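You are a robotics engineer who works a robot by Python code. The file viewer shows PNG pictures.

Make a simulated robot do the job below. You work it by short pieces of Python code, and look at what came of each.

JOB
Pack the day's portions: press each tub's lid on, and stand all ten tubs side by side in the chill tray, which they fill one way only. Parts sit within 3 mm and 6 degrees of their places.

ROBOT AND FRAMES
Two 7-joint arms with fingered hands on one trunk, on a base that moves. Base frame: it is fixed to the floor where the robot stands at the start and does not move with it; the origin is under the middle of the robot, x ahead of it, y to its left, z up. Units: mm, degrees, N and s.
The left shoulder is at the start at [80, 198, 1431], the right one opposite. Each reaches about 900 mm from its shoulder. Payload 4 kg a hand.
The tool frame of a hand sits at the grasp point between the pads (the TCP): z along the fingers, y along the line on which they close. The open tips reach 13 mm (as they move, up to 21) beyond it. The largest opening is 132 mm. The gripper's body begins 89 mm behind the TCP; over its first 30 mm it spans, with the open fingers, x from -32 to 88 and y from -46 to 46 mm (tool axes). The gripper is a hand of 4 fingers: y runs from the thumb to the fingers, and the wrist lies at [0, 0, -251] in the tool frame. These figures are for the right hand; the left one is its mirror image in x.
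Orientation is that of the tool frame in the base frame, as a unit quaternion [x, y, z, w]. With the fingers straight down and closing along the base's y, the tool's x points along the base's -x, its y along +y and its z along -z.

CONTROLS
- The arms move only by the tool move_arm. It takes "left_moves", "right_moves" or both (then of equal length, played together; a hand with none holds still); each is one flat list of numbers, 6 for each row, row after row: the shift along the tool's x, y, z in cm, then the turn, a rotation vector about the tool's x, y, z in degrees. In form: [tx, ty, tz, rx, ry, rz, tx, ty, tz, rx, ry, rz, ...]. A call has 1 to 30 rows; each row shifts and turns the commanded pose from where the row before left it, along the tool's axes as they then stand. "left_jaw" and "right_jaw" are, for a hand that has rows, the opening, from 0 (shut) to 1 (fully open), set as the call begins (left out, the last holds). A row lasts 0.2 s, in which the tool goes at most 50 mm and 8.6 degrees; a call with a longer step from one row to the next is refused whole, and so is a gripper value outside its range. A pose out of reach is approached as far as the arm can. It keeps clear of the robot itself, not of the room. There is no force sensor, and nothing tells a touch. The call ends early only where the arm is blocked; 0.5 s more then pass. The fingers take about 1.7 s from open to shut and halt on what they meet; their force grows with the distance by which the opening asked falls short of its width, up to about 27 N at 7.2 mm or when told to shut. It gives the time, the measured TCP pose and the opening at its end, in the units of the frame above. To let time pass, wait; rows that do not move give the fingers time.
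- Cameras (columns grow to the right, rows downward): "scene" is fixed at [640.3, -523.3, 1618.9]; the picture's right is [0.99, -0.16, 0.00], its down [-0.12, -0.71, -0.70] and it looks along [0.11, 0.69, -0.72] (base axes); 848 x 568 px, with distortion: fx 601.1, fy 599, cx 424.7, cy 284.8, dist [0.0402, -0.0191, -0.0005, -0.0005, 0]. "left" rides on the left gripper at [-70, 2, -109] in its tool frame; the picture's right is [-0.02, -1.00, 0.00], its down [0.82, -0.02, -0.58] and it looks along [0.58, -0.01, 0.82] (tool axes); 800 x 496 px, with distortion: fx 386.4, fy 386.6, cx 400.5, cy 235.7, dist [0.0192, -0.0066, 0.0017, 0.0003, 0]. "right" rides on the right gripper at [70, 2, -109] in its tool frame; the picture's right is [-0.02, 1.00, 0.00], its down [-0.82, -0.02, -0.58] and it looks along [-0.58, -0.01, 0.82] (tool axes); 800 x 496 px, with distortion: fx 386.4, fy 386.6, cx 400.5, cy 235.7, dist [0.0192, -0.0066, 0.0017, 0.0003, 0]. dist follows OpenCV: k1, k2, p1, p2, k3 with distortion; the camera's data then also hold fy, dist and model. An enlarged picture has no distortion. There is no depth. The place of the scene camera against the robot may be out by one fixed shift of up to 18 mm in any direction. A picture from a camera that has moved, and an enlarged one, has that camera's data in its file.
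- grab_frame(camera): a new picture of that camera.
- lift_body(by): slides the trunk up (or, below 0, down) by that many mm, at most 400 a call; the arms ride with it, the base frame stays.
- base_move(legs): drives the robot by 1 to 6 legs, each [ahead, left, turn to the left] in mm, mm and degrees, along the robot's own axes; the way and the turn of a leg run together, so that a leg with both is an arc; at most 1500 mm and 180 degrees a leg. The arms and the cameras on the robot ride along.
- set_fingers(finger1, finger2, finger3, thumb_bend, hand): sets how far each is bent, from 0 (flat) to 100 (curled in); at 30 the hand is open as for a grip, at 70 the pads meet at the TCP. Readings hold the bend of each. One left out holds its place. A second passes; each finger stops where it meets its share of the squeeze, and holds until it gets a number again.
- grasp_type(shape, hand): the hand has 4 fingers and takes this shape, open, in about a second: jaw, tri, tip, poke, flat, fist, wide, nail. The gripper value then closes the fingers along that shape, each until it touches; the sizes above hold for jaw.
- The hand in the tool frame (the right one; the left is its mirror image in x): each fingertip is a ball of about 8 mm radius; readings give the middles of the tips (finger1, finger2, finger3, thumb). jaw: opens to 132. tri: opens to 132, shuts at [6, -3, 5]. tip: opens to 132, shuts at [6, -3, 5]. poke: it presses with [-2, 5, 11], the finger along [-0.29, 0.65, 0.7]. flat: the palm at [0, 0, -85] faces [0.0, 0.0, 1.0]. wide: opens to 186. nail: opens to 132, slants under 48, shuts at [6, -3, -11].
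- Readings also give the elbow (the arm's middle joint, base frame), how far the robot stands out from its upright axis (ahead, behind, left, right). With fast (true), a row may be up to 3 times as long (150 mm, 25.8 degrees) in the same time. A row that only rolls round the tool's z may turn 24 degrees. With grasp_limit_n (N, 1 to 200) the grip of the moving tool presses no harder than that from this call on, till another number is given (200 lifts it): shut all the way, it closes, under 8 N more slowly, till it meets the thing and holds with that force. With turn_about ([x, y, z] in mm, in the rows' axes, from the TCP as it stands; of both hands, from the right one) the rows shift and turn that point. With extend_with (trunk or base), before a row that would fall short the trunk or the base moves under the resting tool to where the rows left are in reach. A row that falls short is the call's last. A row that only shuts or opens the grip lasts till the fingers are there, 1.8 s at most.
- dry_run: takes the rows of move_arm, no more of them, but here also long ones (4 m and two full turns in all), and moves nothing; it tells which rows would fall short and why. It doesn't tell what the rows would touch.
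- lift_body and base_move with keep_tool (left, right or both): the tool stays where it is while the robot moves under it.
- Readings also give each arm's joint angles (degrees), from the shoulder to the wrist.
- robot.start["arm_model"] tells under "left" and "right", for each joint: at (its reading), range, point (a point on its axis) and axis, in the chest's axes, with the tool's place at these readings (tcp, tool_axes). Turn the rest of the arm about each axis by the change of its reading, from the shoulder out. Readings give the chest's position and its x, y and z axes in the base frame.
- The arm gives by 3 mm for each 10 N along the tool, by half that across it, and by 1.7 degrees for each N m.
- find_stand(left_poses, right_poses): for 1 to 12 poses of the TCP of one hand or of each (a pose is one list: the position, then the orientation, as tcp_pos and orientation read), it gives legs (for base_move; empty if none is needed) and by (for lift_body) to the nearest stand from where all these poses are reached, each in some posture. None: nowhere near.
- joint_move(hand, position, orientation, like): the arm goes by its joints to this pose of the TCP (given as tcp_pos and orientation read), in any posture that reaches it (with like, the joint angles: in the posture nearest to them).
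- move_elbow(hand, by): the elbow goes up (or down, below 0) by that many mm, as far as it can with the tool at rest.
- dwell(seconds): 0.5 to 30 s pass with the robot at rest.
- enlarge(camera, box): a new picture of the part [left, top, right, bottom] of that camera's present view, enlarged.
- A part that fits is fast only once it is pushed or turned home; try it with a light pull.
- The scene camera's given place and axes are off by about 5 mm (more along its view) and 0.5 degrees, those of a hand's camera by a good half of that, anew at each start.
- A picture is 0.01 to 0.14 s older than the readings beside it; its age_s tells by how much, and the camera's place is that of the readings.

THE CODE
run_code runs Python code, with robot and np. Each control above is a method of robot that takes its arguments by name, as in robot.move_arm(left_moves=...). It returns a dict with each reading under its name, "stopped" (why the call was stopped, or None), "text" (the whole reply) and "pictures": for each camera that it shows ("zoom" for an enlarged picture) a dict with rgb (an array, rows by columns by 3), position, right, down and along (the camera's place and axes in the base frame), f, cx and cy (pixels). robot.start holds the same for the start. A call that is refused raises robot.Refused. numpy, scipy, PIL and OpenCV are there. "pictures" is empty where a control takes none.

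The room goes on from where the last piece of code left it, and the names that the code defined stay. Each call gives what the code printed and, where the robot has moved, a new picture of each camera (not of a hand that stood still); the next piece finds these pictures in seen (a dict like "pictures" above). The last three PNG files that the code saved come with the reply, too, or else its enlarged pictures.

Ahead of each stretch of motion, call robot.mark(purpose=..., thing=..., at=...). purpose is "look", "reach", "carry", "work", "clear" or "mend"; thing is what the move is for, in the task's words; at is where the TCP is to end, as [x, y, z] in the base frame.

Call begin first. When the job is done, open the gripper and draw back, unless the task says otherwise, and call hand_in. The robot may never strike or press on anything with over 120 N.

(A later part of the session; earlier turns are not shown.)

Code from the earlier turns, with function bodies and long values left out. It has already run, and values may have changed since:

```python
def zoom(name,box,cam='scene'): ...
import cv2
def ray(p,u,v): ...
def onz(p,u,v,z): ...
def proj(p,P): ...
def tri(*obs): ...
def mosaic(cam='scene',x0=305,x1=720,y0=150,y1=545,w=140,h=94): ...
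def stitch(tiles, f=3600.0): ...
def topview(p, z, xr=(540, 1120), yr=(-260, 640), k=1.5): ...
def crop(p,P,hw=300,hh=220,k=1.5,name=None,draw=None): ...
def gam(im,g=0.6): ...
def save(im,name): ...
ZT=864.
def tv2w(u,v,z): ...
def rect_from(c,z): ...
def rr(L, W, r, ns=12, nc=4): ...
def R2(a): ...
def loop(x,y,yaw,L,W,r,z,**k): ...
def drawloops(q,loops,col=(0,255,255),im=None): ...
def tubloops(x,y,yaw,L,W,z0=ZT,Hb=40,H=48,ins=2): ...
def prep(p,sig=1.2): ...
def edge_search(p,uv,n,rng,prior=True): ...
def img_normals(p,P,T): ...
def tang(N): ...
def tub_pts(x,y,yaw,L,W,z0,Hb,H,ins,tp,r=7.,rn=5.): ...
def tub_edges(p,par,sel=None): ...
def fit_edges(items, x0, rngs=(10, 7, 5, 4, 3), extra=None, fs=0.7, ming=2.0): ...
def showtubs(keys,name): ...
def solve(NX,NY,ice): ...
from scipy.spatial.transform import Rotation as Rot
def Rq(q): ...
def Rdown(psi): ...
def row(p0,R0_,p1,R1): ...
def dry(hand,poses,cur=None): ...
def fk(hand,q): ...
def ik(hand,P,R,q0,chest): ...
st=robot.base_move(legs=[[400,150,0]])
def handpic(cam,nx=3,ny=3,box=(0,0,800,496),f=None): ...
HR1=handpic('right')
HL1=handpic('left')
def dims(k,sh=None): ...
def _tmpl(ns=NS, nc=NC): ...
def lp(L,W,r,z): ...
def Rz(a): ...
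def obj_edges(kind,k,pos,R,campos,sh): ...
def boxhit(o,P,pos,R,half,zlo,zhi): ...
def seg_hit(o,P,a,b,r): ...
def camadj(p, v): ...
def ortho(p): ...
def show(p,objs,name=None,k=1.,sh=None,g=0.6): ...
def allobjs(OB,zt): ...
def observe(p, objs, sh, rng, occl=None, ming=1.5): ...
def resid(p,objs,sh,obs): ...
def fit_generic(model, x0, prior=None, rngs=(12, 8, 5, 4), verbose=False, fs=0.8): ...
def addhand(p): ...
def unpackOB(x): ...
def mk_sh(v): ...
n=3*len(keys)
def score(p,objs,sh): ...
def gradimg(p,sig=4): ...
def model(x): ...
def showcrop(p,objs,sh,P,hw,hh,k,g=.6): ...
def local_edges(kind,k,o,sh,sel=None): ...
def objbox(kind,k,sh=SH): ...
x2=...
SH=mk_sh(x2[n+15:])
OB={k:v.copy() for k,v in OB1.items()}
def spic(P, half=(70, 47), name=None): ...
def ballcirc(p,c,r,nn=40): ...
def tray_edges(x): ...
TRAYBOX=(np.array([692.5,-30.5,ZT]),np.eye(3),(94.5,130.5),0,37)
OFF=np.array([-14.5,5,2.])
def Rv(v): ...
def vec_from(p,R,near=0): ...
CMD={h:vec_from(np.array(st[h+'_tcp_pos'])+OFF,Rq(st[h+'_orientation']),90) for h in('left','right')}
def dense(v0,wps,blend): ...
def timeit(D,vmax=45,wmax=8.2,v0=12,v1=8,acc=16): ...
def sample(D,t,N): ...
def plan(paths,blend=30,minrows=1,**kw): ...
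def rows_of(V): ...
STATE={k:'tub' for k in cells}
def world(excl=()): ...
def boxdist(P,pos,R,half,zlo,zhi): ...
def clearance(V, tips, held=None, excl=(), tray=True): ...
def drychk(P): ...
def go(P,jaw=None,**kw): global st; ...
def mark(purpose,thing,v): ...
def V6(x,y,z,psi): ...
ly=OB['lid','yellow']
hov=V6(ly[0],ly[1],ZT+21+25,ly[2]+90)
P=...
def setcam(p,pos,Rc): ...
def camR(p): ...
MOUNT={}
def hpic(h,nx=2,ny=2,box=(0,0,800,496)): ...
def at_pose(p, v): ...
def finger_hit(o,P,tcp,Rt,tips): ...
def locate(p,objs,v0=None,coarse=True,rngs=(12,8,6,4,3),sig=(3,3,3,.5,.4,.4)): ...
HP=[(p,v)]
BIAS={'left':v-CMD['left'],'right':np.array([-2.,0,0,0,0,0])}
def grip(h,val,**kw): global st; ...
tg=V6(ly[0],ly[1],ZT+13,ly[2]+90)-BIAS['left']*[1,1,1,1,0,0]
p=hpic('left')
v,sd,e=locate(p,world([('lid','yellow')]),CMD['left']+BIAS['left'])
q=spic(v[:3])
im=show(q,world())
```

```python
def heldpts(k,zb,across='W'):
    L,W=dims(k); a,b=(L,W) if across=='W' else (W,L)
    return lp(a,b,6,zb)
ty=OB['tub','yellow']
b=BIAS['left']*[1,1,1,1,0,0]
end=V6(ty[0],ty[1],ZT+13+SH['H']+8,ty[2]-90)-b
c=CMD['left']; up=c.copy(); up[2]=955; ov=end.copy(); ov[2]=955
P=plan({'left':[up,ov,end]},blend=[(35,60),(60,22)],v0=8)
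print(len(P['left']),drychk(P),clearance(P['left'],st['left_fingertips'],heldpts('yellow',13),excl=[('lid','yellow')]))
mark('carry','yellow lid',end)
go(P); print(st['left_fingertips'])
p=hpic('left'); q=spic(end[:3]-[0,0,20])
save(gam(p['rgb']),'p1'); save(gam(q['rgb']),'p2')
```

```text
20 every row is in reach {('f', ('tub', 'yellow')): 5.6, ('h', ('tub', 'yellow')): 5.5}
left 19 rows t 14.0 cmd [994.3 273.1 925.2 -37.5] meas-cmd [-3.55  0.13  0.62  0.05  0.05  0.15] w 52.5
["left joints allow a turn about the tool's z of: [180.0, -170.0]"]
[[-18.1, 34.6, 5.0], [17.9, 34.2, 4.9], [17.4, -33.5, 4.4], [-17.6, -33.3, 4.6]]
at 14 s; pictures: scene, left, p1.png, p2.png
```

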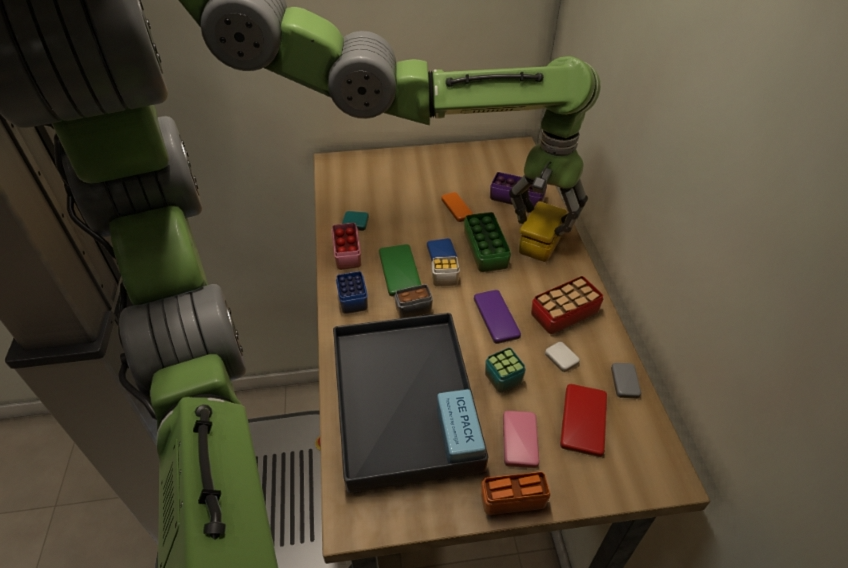

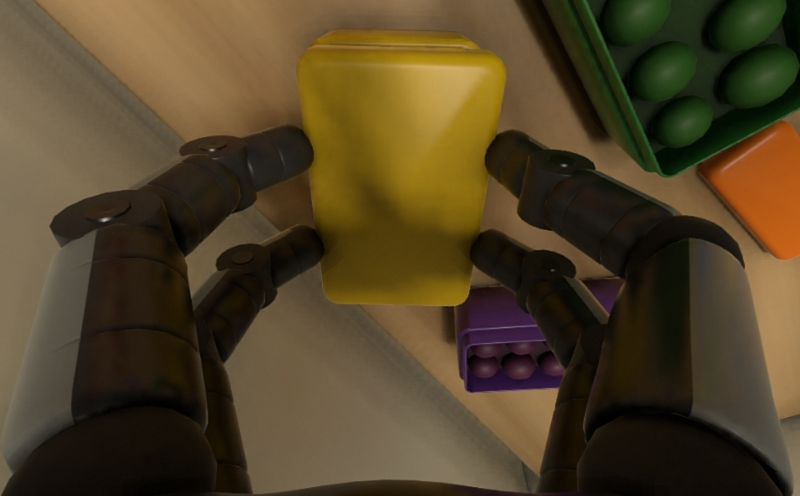

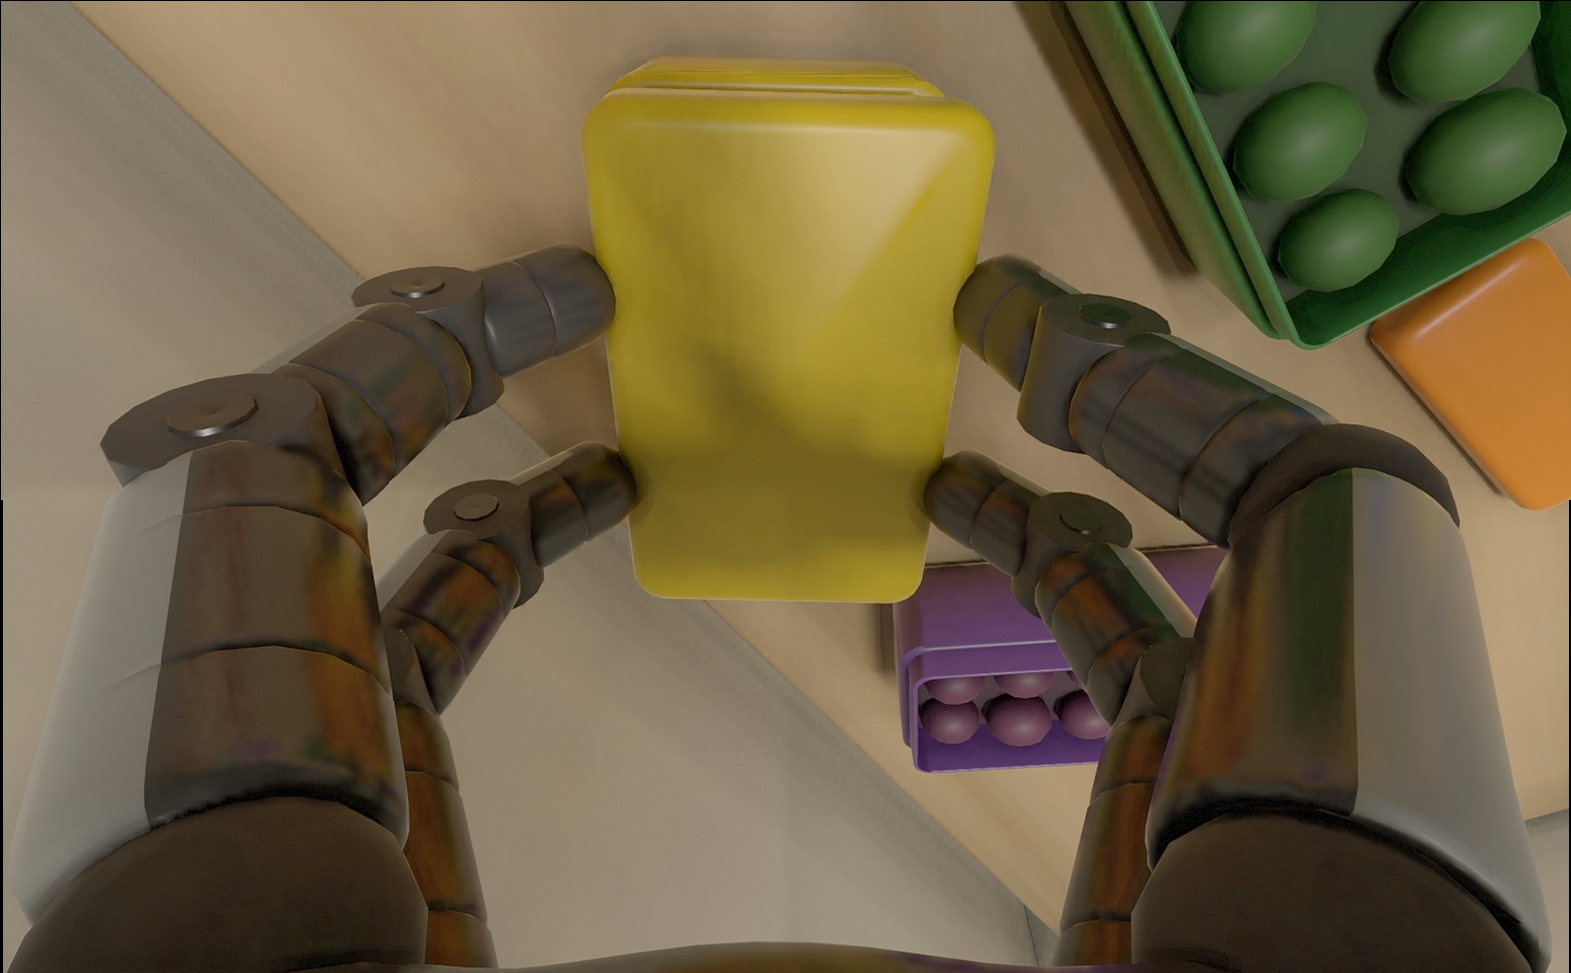

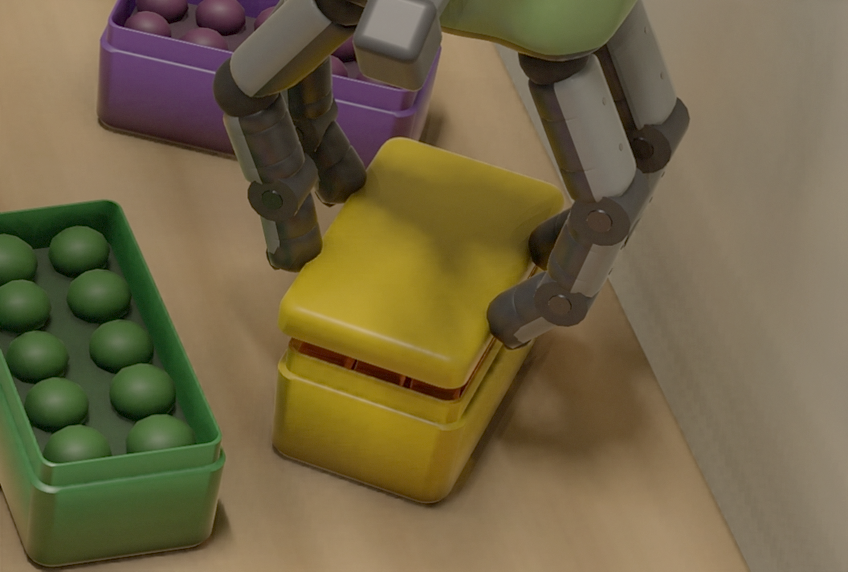

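```python
FLIP=np.diag([-1.,1,-1])   # thing's axes in the tool frame when its length lies along tool x
def held_pose(v,g,across='W'):
    # g: thing's bottom centre in the tool frame (3) and its small turns about the tool's axes (3)
    Rt=Rv(v); F=FLIP if across=='W' else FLIP@Rz(90)
    return v[:3]+Rt@g[:3], Rt@Rot.from_rotvec(np.radians(g[3:6])).as_matrix()@F
def bodyboxes(v,h):
    Rt=Rv(v); sx=1 if h=='right' else -1
    return [(v[:3],Rt,(42,52),-330,-80),(v[:3]+Rt@[sx*60,0,0],Rt,(32,18),-135,-92)]
def with_hand(q,v,tips,h):
    q=dict(q); q['hands']=[(v[:3],Rv(v),np.array(tips))]; q['boxes']=[TRAYBOX]+bodyboxes(v,h); return q
def yawof(R): return np.degrees(np.arctan2(R[1,0],R[0,0]))
def wrap(a,m=180): return (a+m/2)%m-m/2
def measure_held(p,qs,kind,k,g0,v0,excl,across='W',free=(),gsig=(2,2,1.5,1.5,1.5,1.5),name='p1',ctr=None):
    h=p['h']; stat=world(excl)
    v,sd,e=locate(p,stat,v0,coarse=True) if True else (v0,0,0)
    fi=[i for i,o in enumerate(stat) if o[1] in free and o[0]!='lid']
    def model(x):
        vv=v0+x[:6]; ho=(kind,k,*held_pose(vv,g0+x[6:12],across)); so=list(stat)
        for j,i in enumerate(fi):
            d=x[12+3*j:15+3*j]; o=so[i]; so[i]=(o[0],o[1],o[2]+[d[0],d[1],0],Rz(d[2])@o[3])
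        return [(at_pose(p,vv),so+[ho],SH,[])]+[(with_hand(q,vv,p['tips'],h),so+[ho],SH,[]) for q in qs]
    sig=np.r_[3,3,3,.5,.4,.4,gsig,[.15,.15,.1]*len(fi)]
    x0=np.r_[v-v0,np.zeros(6+3*len(fi))]
    x,sd,e=fit_generic(model,x0,prior=lambda x:x/sig,rngs=(9,7,5,4,3,3))
    m=model(x); vv=v0+x[:6]; g=g0+x[6:12]; pos,R=held_pose(vv,g,across)
    print('hand-cmd',(vv-p['cmd']).round(2),'g',g.round(2),'free',x[12:].round(2),e); print('sd',sd[:12].round(2))
    a=show(m[0][0],m[0][1]); a=cv2.resize(a,None,fx=.75*1571/a.shape[1],fy=.75*1571/a.shape[1],interpolation=cv2.INTER_AREA); save(a,name)
    if qs: save(showcrop(m[1][0],m[1][1],SH,pos if ctr is None else ctr,300,230,1.7),'p2')
    return vv,g,pos,R,m[0][1]
def lid_err(k,pos,R,objs):
    t=[o for o in objs if o[:2]==('tub',k)][0]
    d=t[2]-pos; dy=wrap(yawof(t[3])-yawof(R),90 if k=='teal' else 180); z=R[:,2]
    print('to go: xy',d[:2].round(2),'lid bottom over table',(pos[2]-ZT).round(2),'yaw',round(dy,2),'tilt',np.degrees(z[:2]).round(2))
    return d,dy
vv,g,pos,R,objs=measure_held(p,[q],'held','yellow',np.array([0,0,12.5,0,0,0.]),CMD['left']+BIAS['left'],[('lid','yellow')],free=['yellow'])
d,dy=lid_err('yellow',pos,R,objs)
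```

```text
hand-cmd [-4.1  -0.38  0.45  0.01  0.2   0.57] g [ 0.11  0.06 12.65  0.18 -0.15 -0.14] free [-0.03 -0.01 -0.  ] (228, 0.19, 0.97)
sd [0.12 0.18 0.19 0.08 0.1  0.1  0.07 0.07 0.17 0.3  0.16 0.11]
to go: xy [ 2.08 -0.45] lid bottom over table 48.98 yaw -0.09 tilt [ 0.8  -0.19]
at 14 s; pictures: p1.png, p2.png
```

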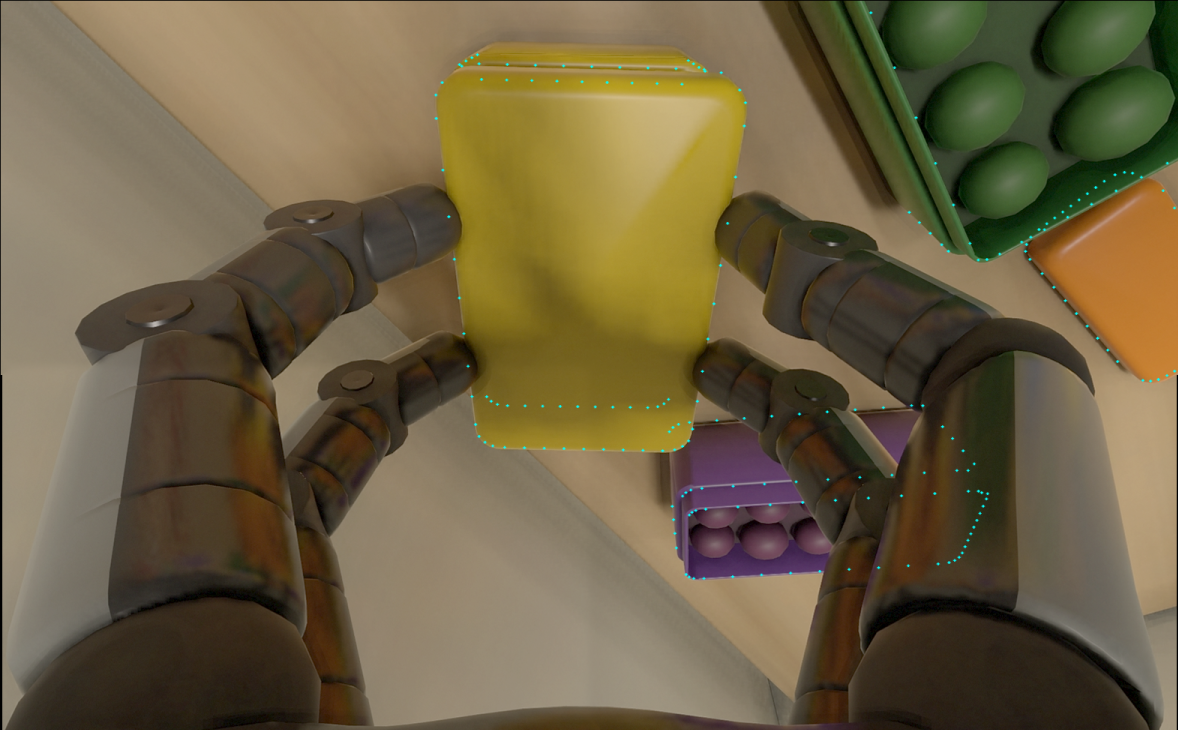

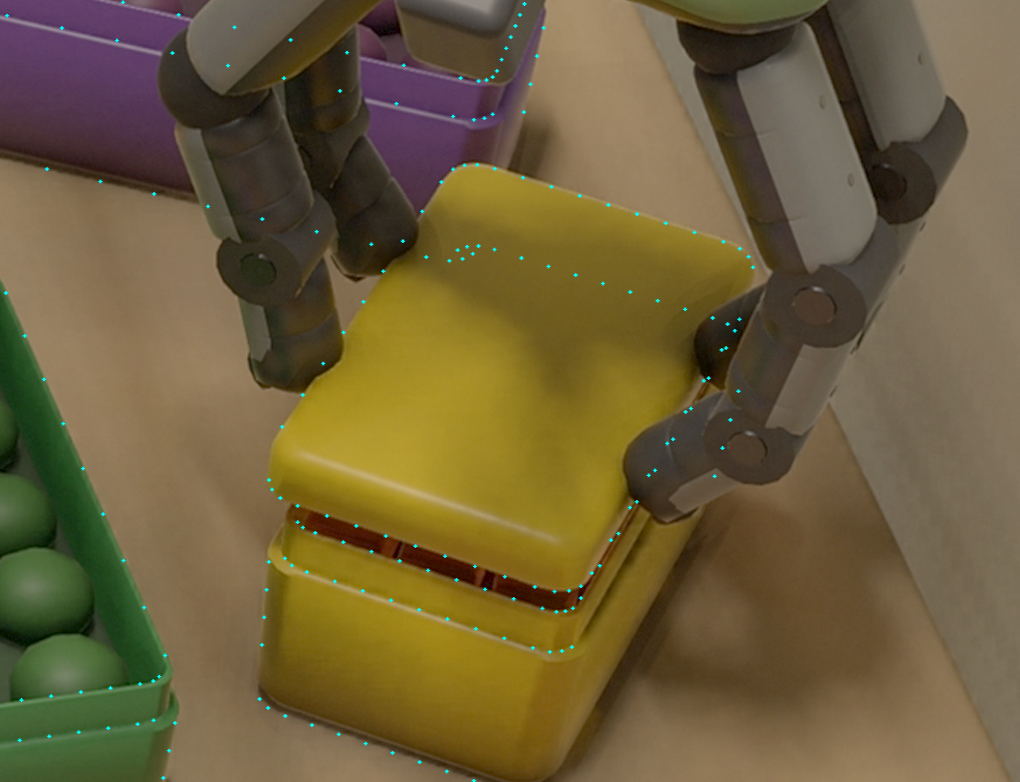

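```python
def correct(h,vv,g,pos,R,d,dy,zb,across='W',tiltgain=1.):
    # command that brings the held thing's bottom centre over the target, level, with its bottom at height zb
    z=R[:,2]; t=np.degrees(np.cross(z,[0,0,1.]))[:2]*tiltgain
    dv=np.array([0,0,0,dy,t[0],t[1]]); p2,_=held_pose(vv+dv,g,across)
    dv[:3]=np.array([pos[0]+d[0],pos[1]+d[1],zb])-p2
    return CMD[h]+dv
c0=CMD['left'].copy(); t1=correct('left',vv,g,pos,R,d,dy,ZT+SH['H']+1.5); print(t1-c0)
go(plan({'left':[t1]},v0=4,v1=3,acc=4))
p=hpic('left'); q=spic(CMD['left'][:3]-[0,0,20])
vv,g,pos,R,objs=measure_held(p,[q],'held','yellow',g,vv+t1-c0,[('lid','yellow')],free=['yellow'])
d,dy=lid_err('yellow',pos,R,objs)
```

```text
[ 1.91 -0.4  -6.24 -0.09 -0.19 -0.8 ]
left 2 rows t 15.1 cmd [996.2 272.7 918.9 -37.6] meas-cmd [-2.36  0.54  0.86  0.04  0.23  0.19] w 52.5
["left joints allow a turn about the tool's z of: [180.0, -170.0]"]
hand-cmd [-3.34 -0.67  1.3  -0.09  0.37  0.23] g [ 0.51 -0.02 12.95  0.21 -0.17 -0.07] free [ 0.   -0.02  0.  ] (231, 0.17, 0.98)
sd [0.11 0.19 0.18 0.07 0.09 0.1  0.07 0.06 0.15 0.3  0.14 0.1 ]
to go: xy [-0.99 -0.12] lid bottom over table 43.3 yaw 0.17 tilt [-0.3  -0.17]
at 15 s; pictures: scene, left, p1.png, p2.png
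```

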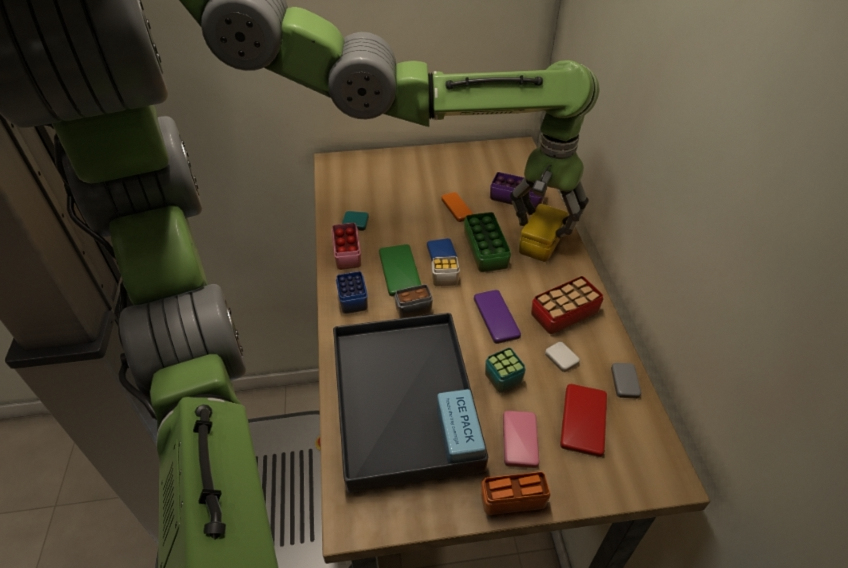

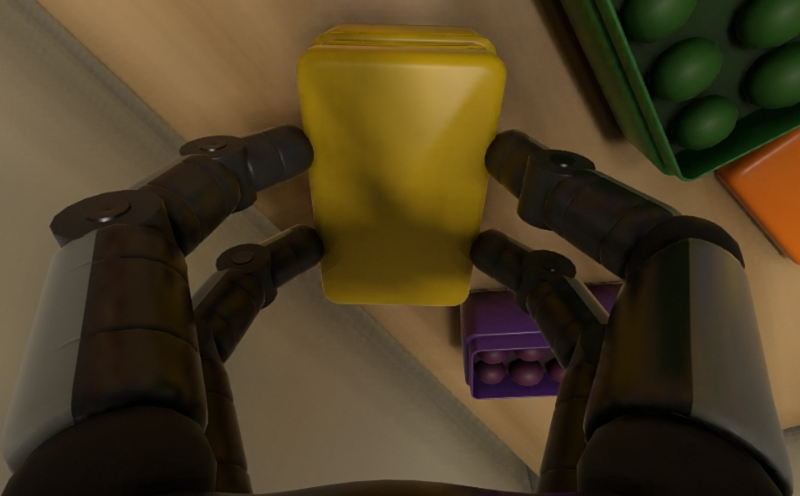

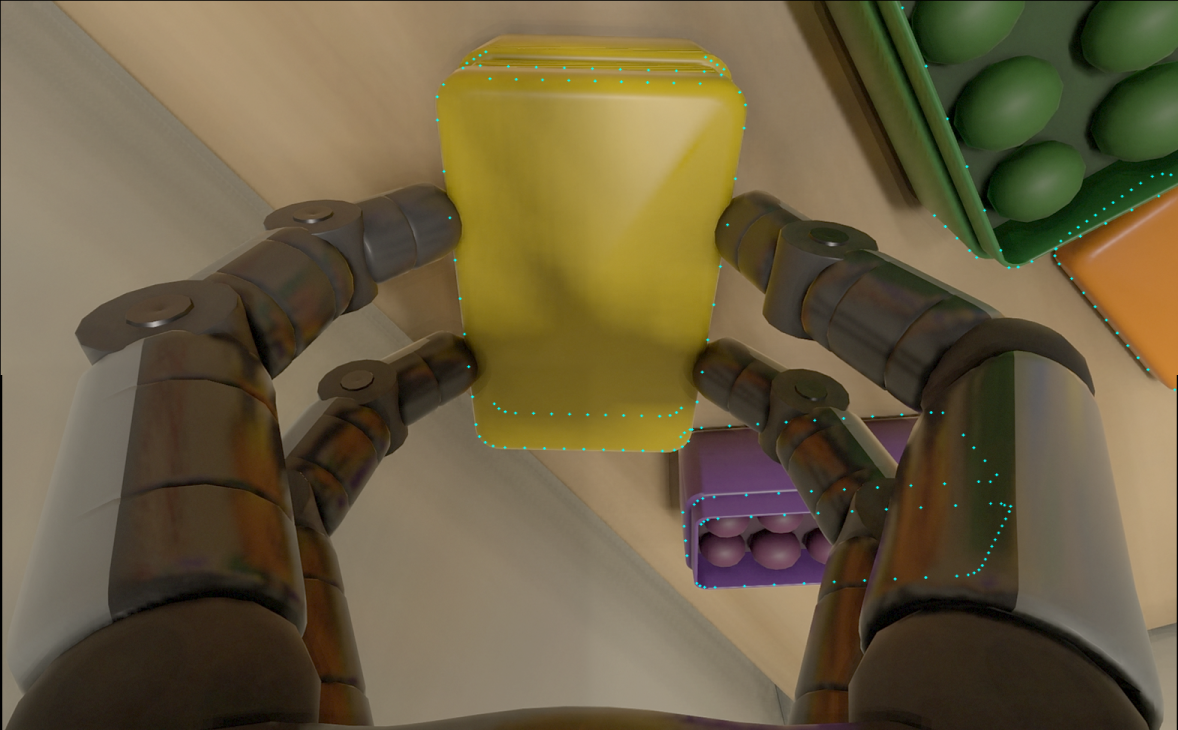

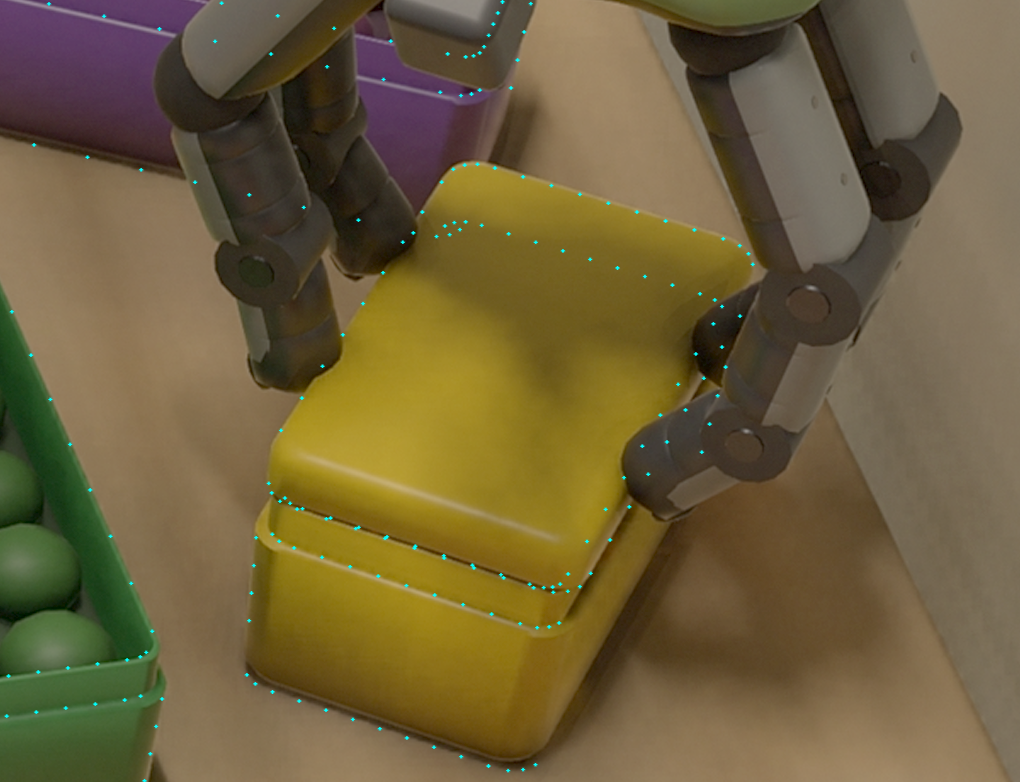

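```python
c0=CMD['left'].copy(); t1=c0+[-.8,-.1,-1,0.1,0,.15]; t2=t1.copy(); t2[2]=c0[2]-(pos[2]-ZT-SH['Hb'])-5
mark('work','yellow lid',t2)
V=np.vstack([c0,np.linspace(t1,t2,6)])
go({'left':V}); print(st['left_fingertips'])
p=hpic('left'); q=spic(CMD['left'][:3]-[0,0,20])
vv,g,pos,R,objs=measure_held(p,[q],'held','yellow',g,vv+t2-c0+[0,0,4,0,0,0],[('lid','yellow')],free=['yellow'],gsig=(2,2,3,2,2,2))
d,dy=lid_err('yellow',pos,R,objs); save(gam(q['rgb']),'p3')
```

```text
left 6 rows t 16.7 cmd [995.4 272.6 903.9 -37.5] meas-cmd [-1.36  2.24  6.04 -0.06  0.49 -0.22] w 52.5
["left joints allow a turn about the tool's z of: [170.0, -170.0]"]
[[-18.1, 34.6, 5.0], [17.9, 34.2, 4.9], [17.4, -33.5, 4.4], [-17.6, -33.3, 4.6]]
hand-cmd [-2.54  0.12  6.29 -0.07  0.34  0.34] g [ 0.53  0.16 12.16  0.37 -0.9  -0.08] free [0.3  0.19 0.02] (227, 0.24, 0.96)
sd [0.11 0.17 0.19 0.08 0.1  0.11 0.21 0.06 0.19 0.28 0.16 0.12]
to go: xy [-0.79 -0.49] lid bottom over table 34.0 yaw 0.06 tilt [0.53 0.33]
at 17 s; pictures: scene, left, p1.png, p2.png, p3.png
```

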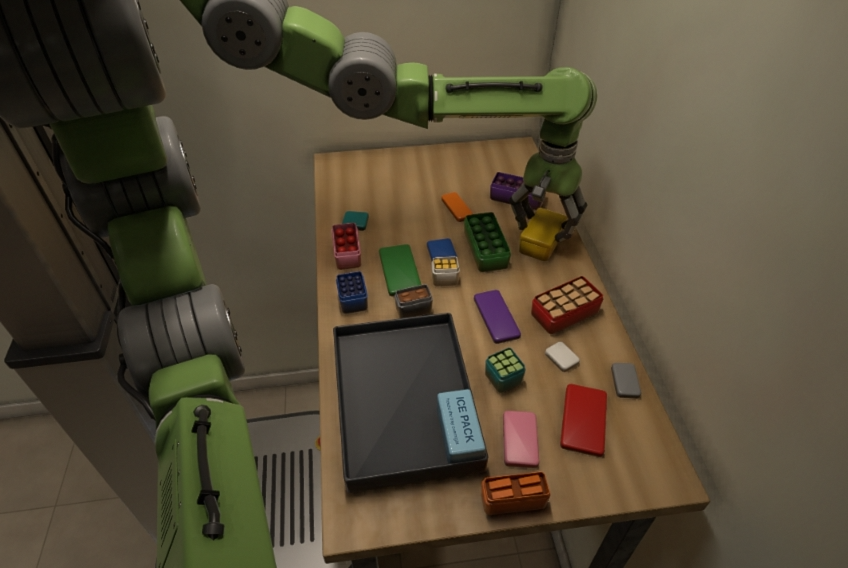

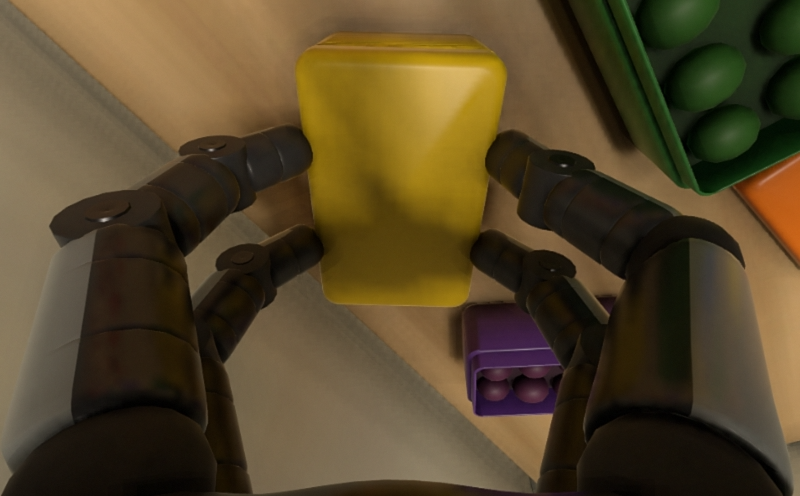

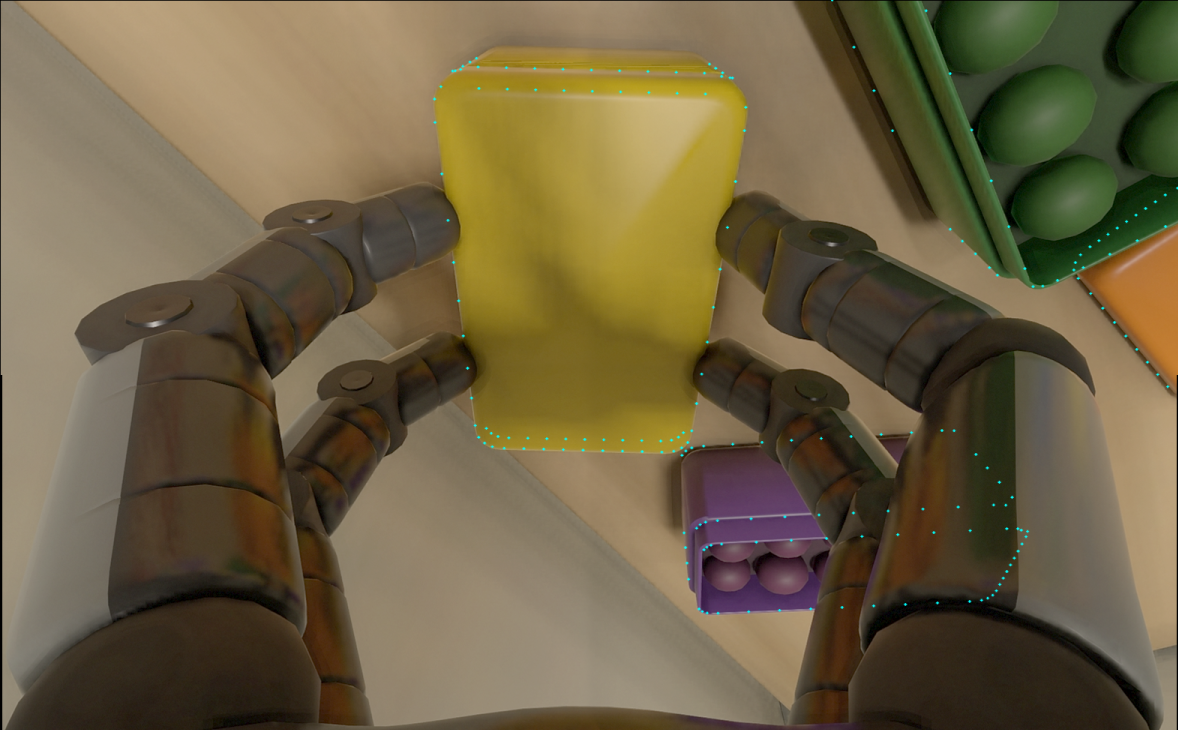

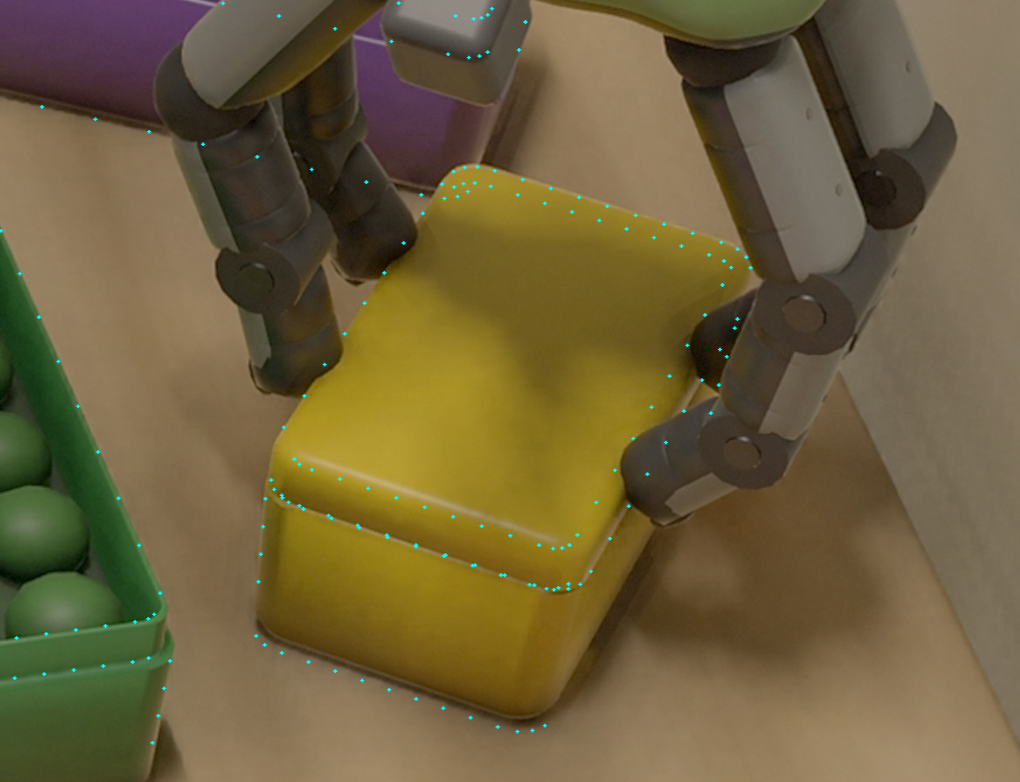

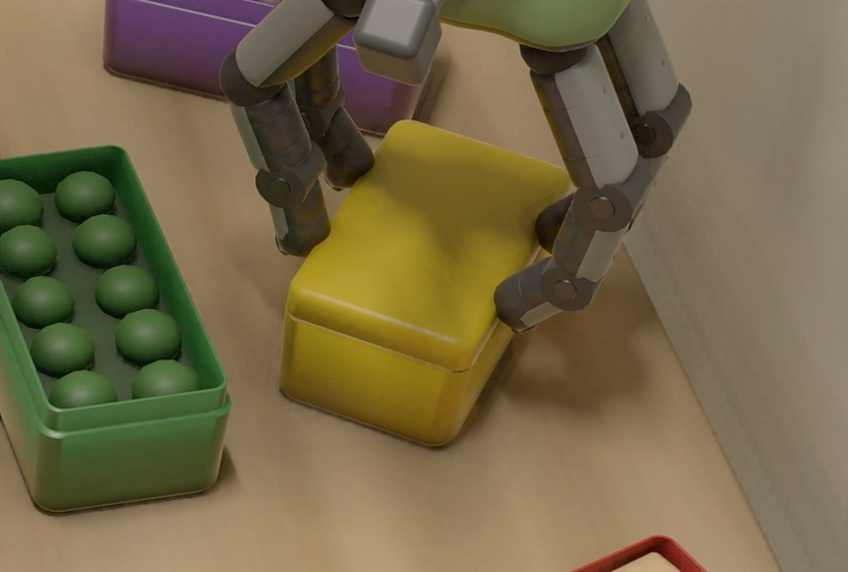

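```python
qa=q; c0=CMD['left'].copy(); t2=c0+[-.5,-.3,-3,0,0,0]
go({'left':np.linspace(c0,t2,3)})
p=hpic('left'); q=spic(c0[:3]-[0,0,20])
vv,g,pos,R,objs=measure_held(p,[q],'held','yellow',g,vv,[('lid','yellow')],free=['yellow'],gsig=(2,2,3,2,2,2))
d,dy=lid_err('yellow',pos,R,objs)
Pc=np.array([*OB['tub','yellow'][:2],ZT+30])+Rz(OB['tub','yellow'][2])@[-47,-10,0]
save(np.hstack([gam(crop(x,Pc,120,100,2.8)['rgb']) for x in(qa,q)]),'p3')
```

```text
left 2 rows t 17.3 cmd [994.9 272.3 900.9 -37.5] meas-cmd [-1.16 -0.16  8.64 -0.06  0.44 -0.37] w 52.5
["left joints allow a turn about the tool's z of: [170.0, -170.0]"]
hand-cmd [-1.58  0.28  8.69 -0.04  0.37  0.22] g [ 0.66  0.21 11.68  0.38 -0.98 -0.04] free [0.32 0.17 0.02] (231, 0.27, 0.96)
sd [0.11 0.15 0.18 0.08 0.1  0.11 0.21 0.06 0.18 0.29 0.16 0.12]
to go: xy [-1.36 -0.45] lid bottom over table 33.88 yaw 0.07 tilt [0.47 0.36]
at 17 s; pictures: scene, p1.png, p2.png, p3.png
```

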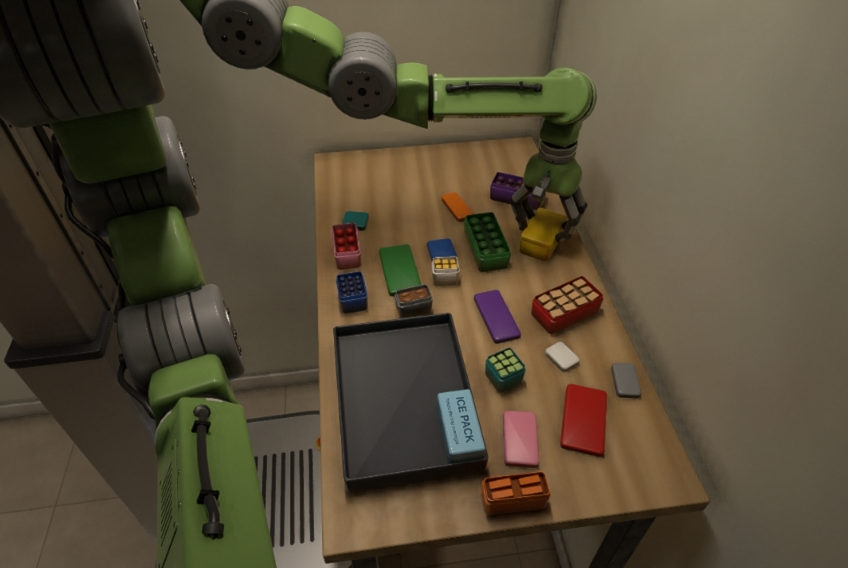

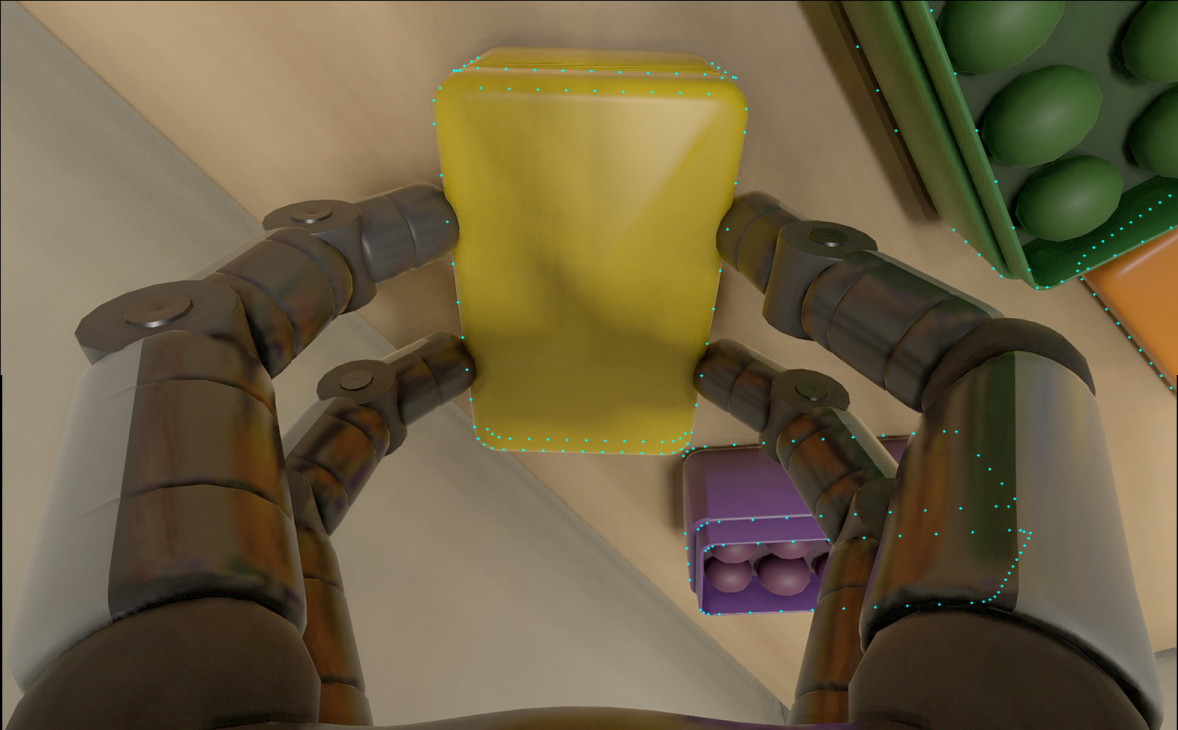

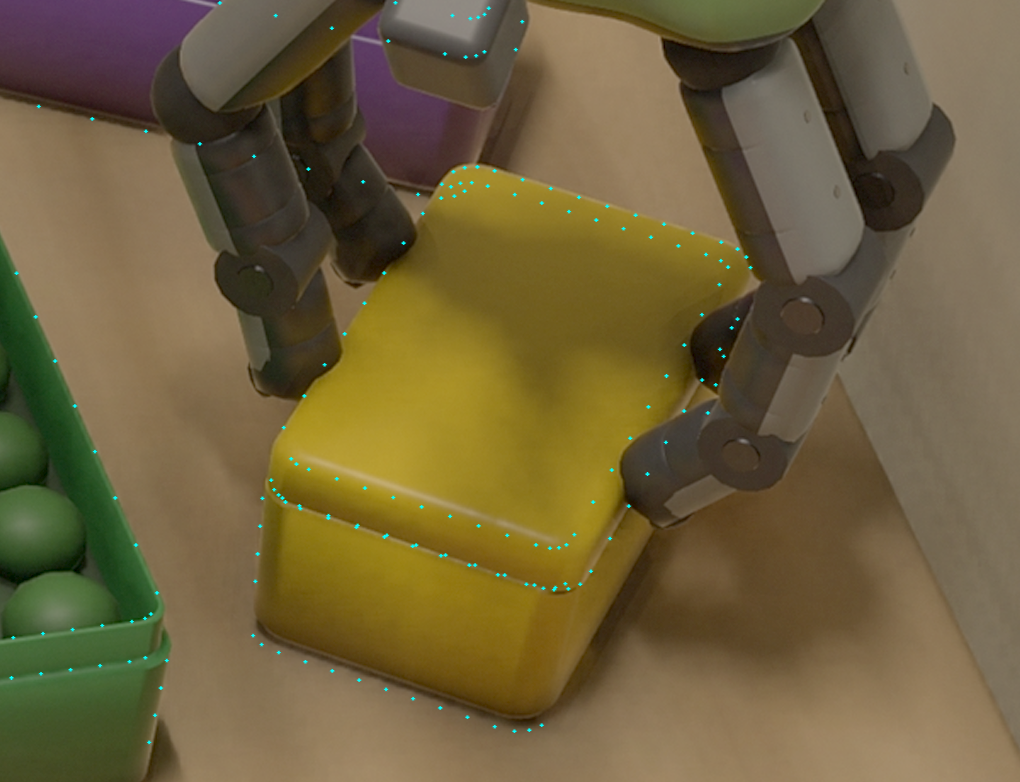

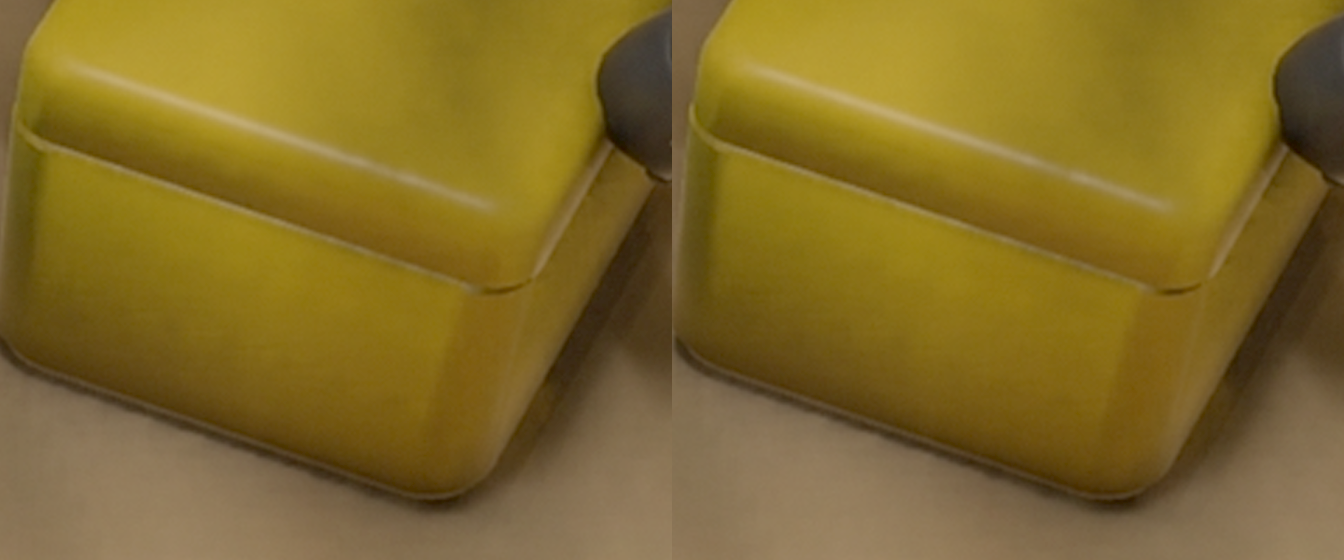

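```python
c0=CMD['left'].copy(); t2=c0+[0,0,8+4,0,0,0]
go({'left':np.linspace(c0,t2,4)})
qb=q; q=spic(c0[:3]-[0,0,17])
save(np.hstack([gam(crop(x,Pc,120,100,2.8)['rgb']) for x in(qb,q)]),'p3')
```

```text
left 3 rows t 18.3 cmd [994.9 272.3 912.9 -37.5] meas-cmd [-3.46  1.14  0.54 -0.06  0.29  0.19] w 52.5
["left joints allow a turn about the tool's z of: [180.0, -170.0]"]
at 18 s; pictures: scene, left, p3.png
```

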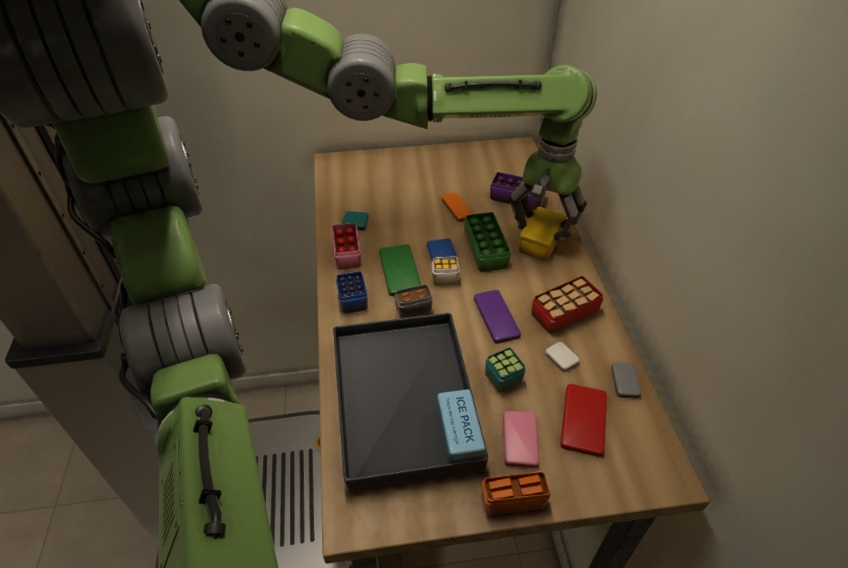

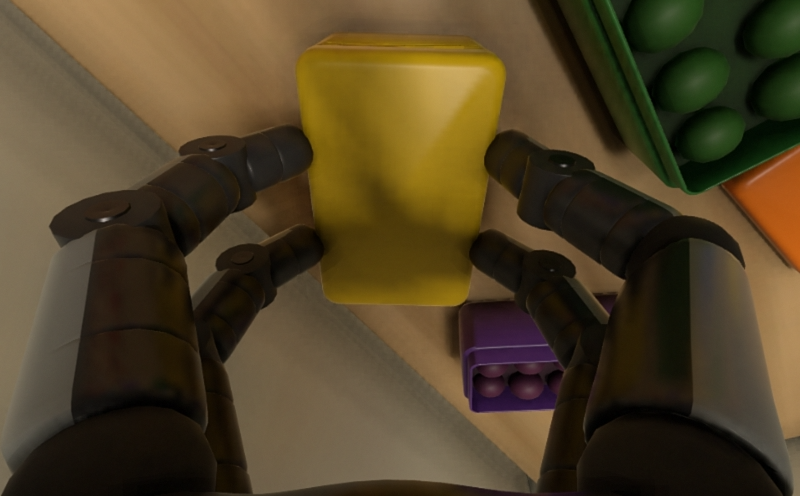

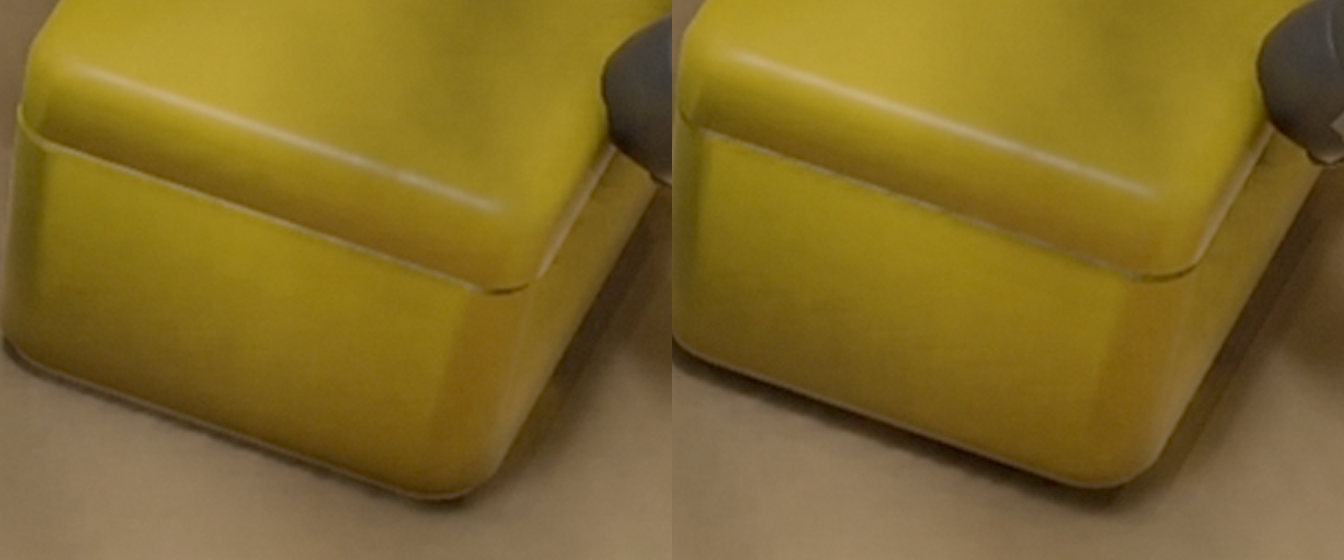

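```python
SH['up']=0.6
c0=CMD['left'].copy(); go({'left':np.linspace(c0,c0-[0,0,3.5,0,0,0],2)})
STATE['yellow']='closed'; del OB['lid','yellow']
BD={'left':[(HP[0][0]['cmd'],HP[0][1]-HP[0][0]['cmd']),(HP[1][0]['cmd'],HP[1][1]-HP[1][0]['cmd']),(np.array([995,273,922,-37,0,0]),np.array([-3.6,-.5,.9,0,.28,.4]))],'right':[]}
B0={'left':np.array([-2.5,-.8,.9,0,.2,.3]),'right':np.array([-3,0.5,0,0,0,0.])}
def bias(h,v):
    w=[1.];b=[B0[h]]
    for c,d in BD[h]: w.append(1/(.15+(np.linalg.norm(c[:2]-v[:2])/160)**2+(wrap(c[3]-v[3],360)/150)**2)); b.append(d)
    return np.average(b,axis=0,weights=w)
def aim(h,v): return v-bias(h,v)
def tipsfor(w): return np.array([[sx*18,sy*(w/2+8),5] for sx in(1,-1) for sy in(1,-1)],float)
def travel(h,end,zt,**kw):
    c=CMD[h]; up=c.copy(); up[2]=max(zt,c[2]); ov=end.copy(); ov[2]=max(zt,end[2])
    return [up,ov,end],[(min(30,(up[2]-c[2])*.55),60),(60,min(30,(ov[2]-end[2])*.55))]
def hold_first(P,n_=1): return {h:np.vstack([V[:1]]*n_+[V]) for h,V in P.items()}
def lidpose(k,psi,dx=0):
    l=OB['lid',k]; psi=psi+wrap(l[2]+90-psi,90 if k=='teal' else 180); v=V6(l[0],l[1],ZT+12.8,psi); v[:3]+=Rv(v)@[dx,0,0]; return v
def reach_plan(h,tgt,w,zt=950,hold=1,other=None,oblend=150):
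    end=aim(h,tgt); wps,bl=travel(h,end,zt); paths={h:wps}; blends={h:bl}
    if other: paths.update(other); blends.update({o:oblend for o in other})
    P=hold_first(plan(paths,blend=blends,v0=10,v1=5),hold)
    print(len(P[h])-1,'rows;',drychk(P),clearance(P[h]+bias(h,tgt)*[1,1,1,0,0,0],tipsfor(w)))
    return P
tgt=lidpose('purple',0); P=reach_plan('left',tgt,70)
```

```text
left 1 rows t 18.9 cmd [994.9 272.3 909.4 -37.5] meas-cmd [-2.46  0.64  1.24 -0.06  0.23  0.04] w 52.5
["left joints allow a turn about the tool's z of: [180.0, -170.0]"]
11 rows; every row is in reach {('f', ('lid', 'purple')): 10.8, ('f', ('closed', 'yellow')): 4.2, ('f', ('tub', 'red')): 1.7}
at 19 s; pictures: scene
```

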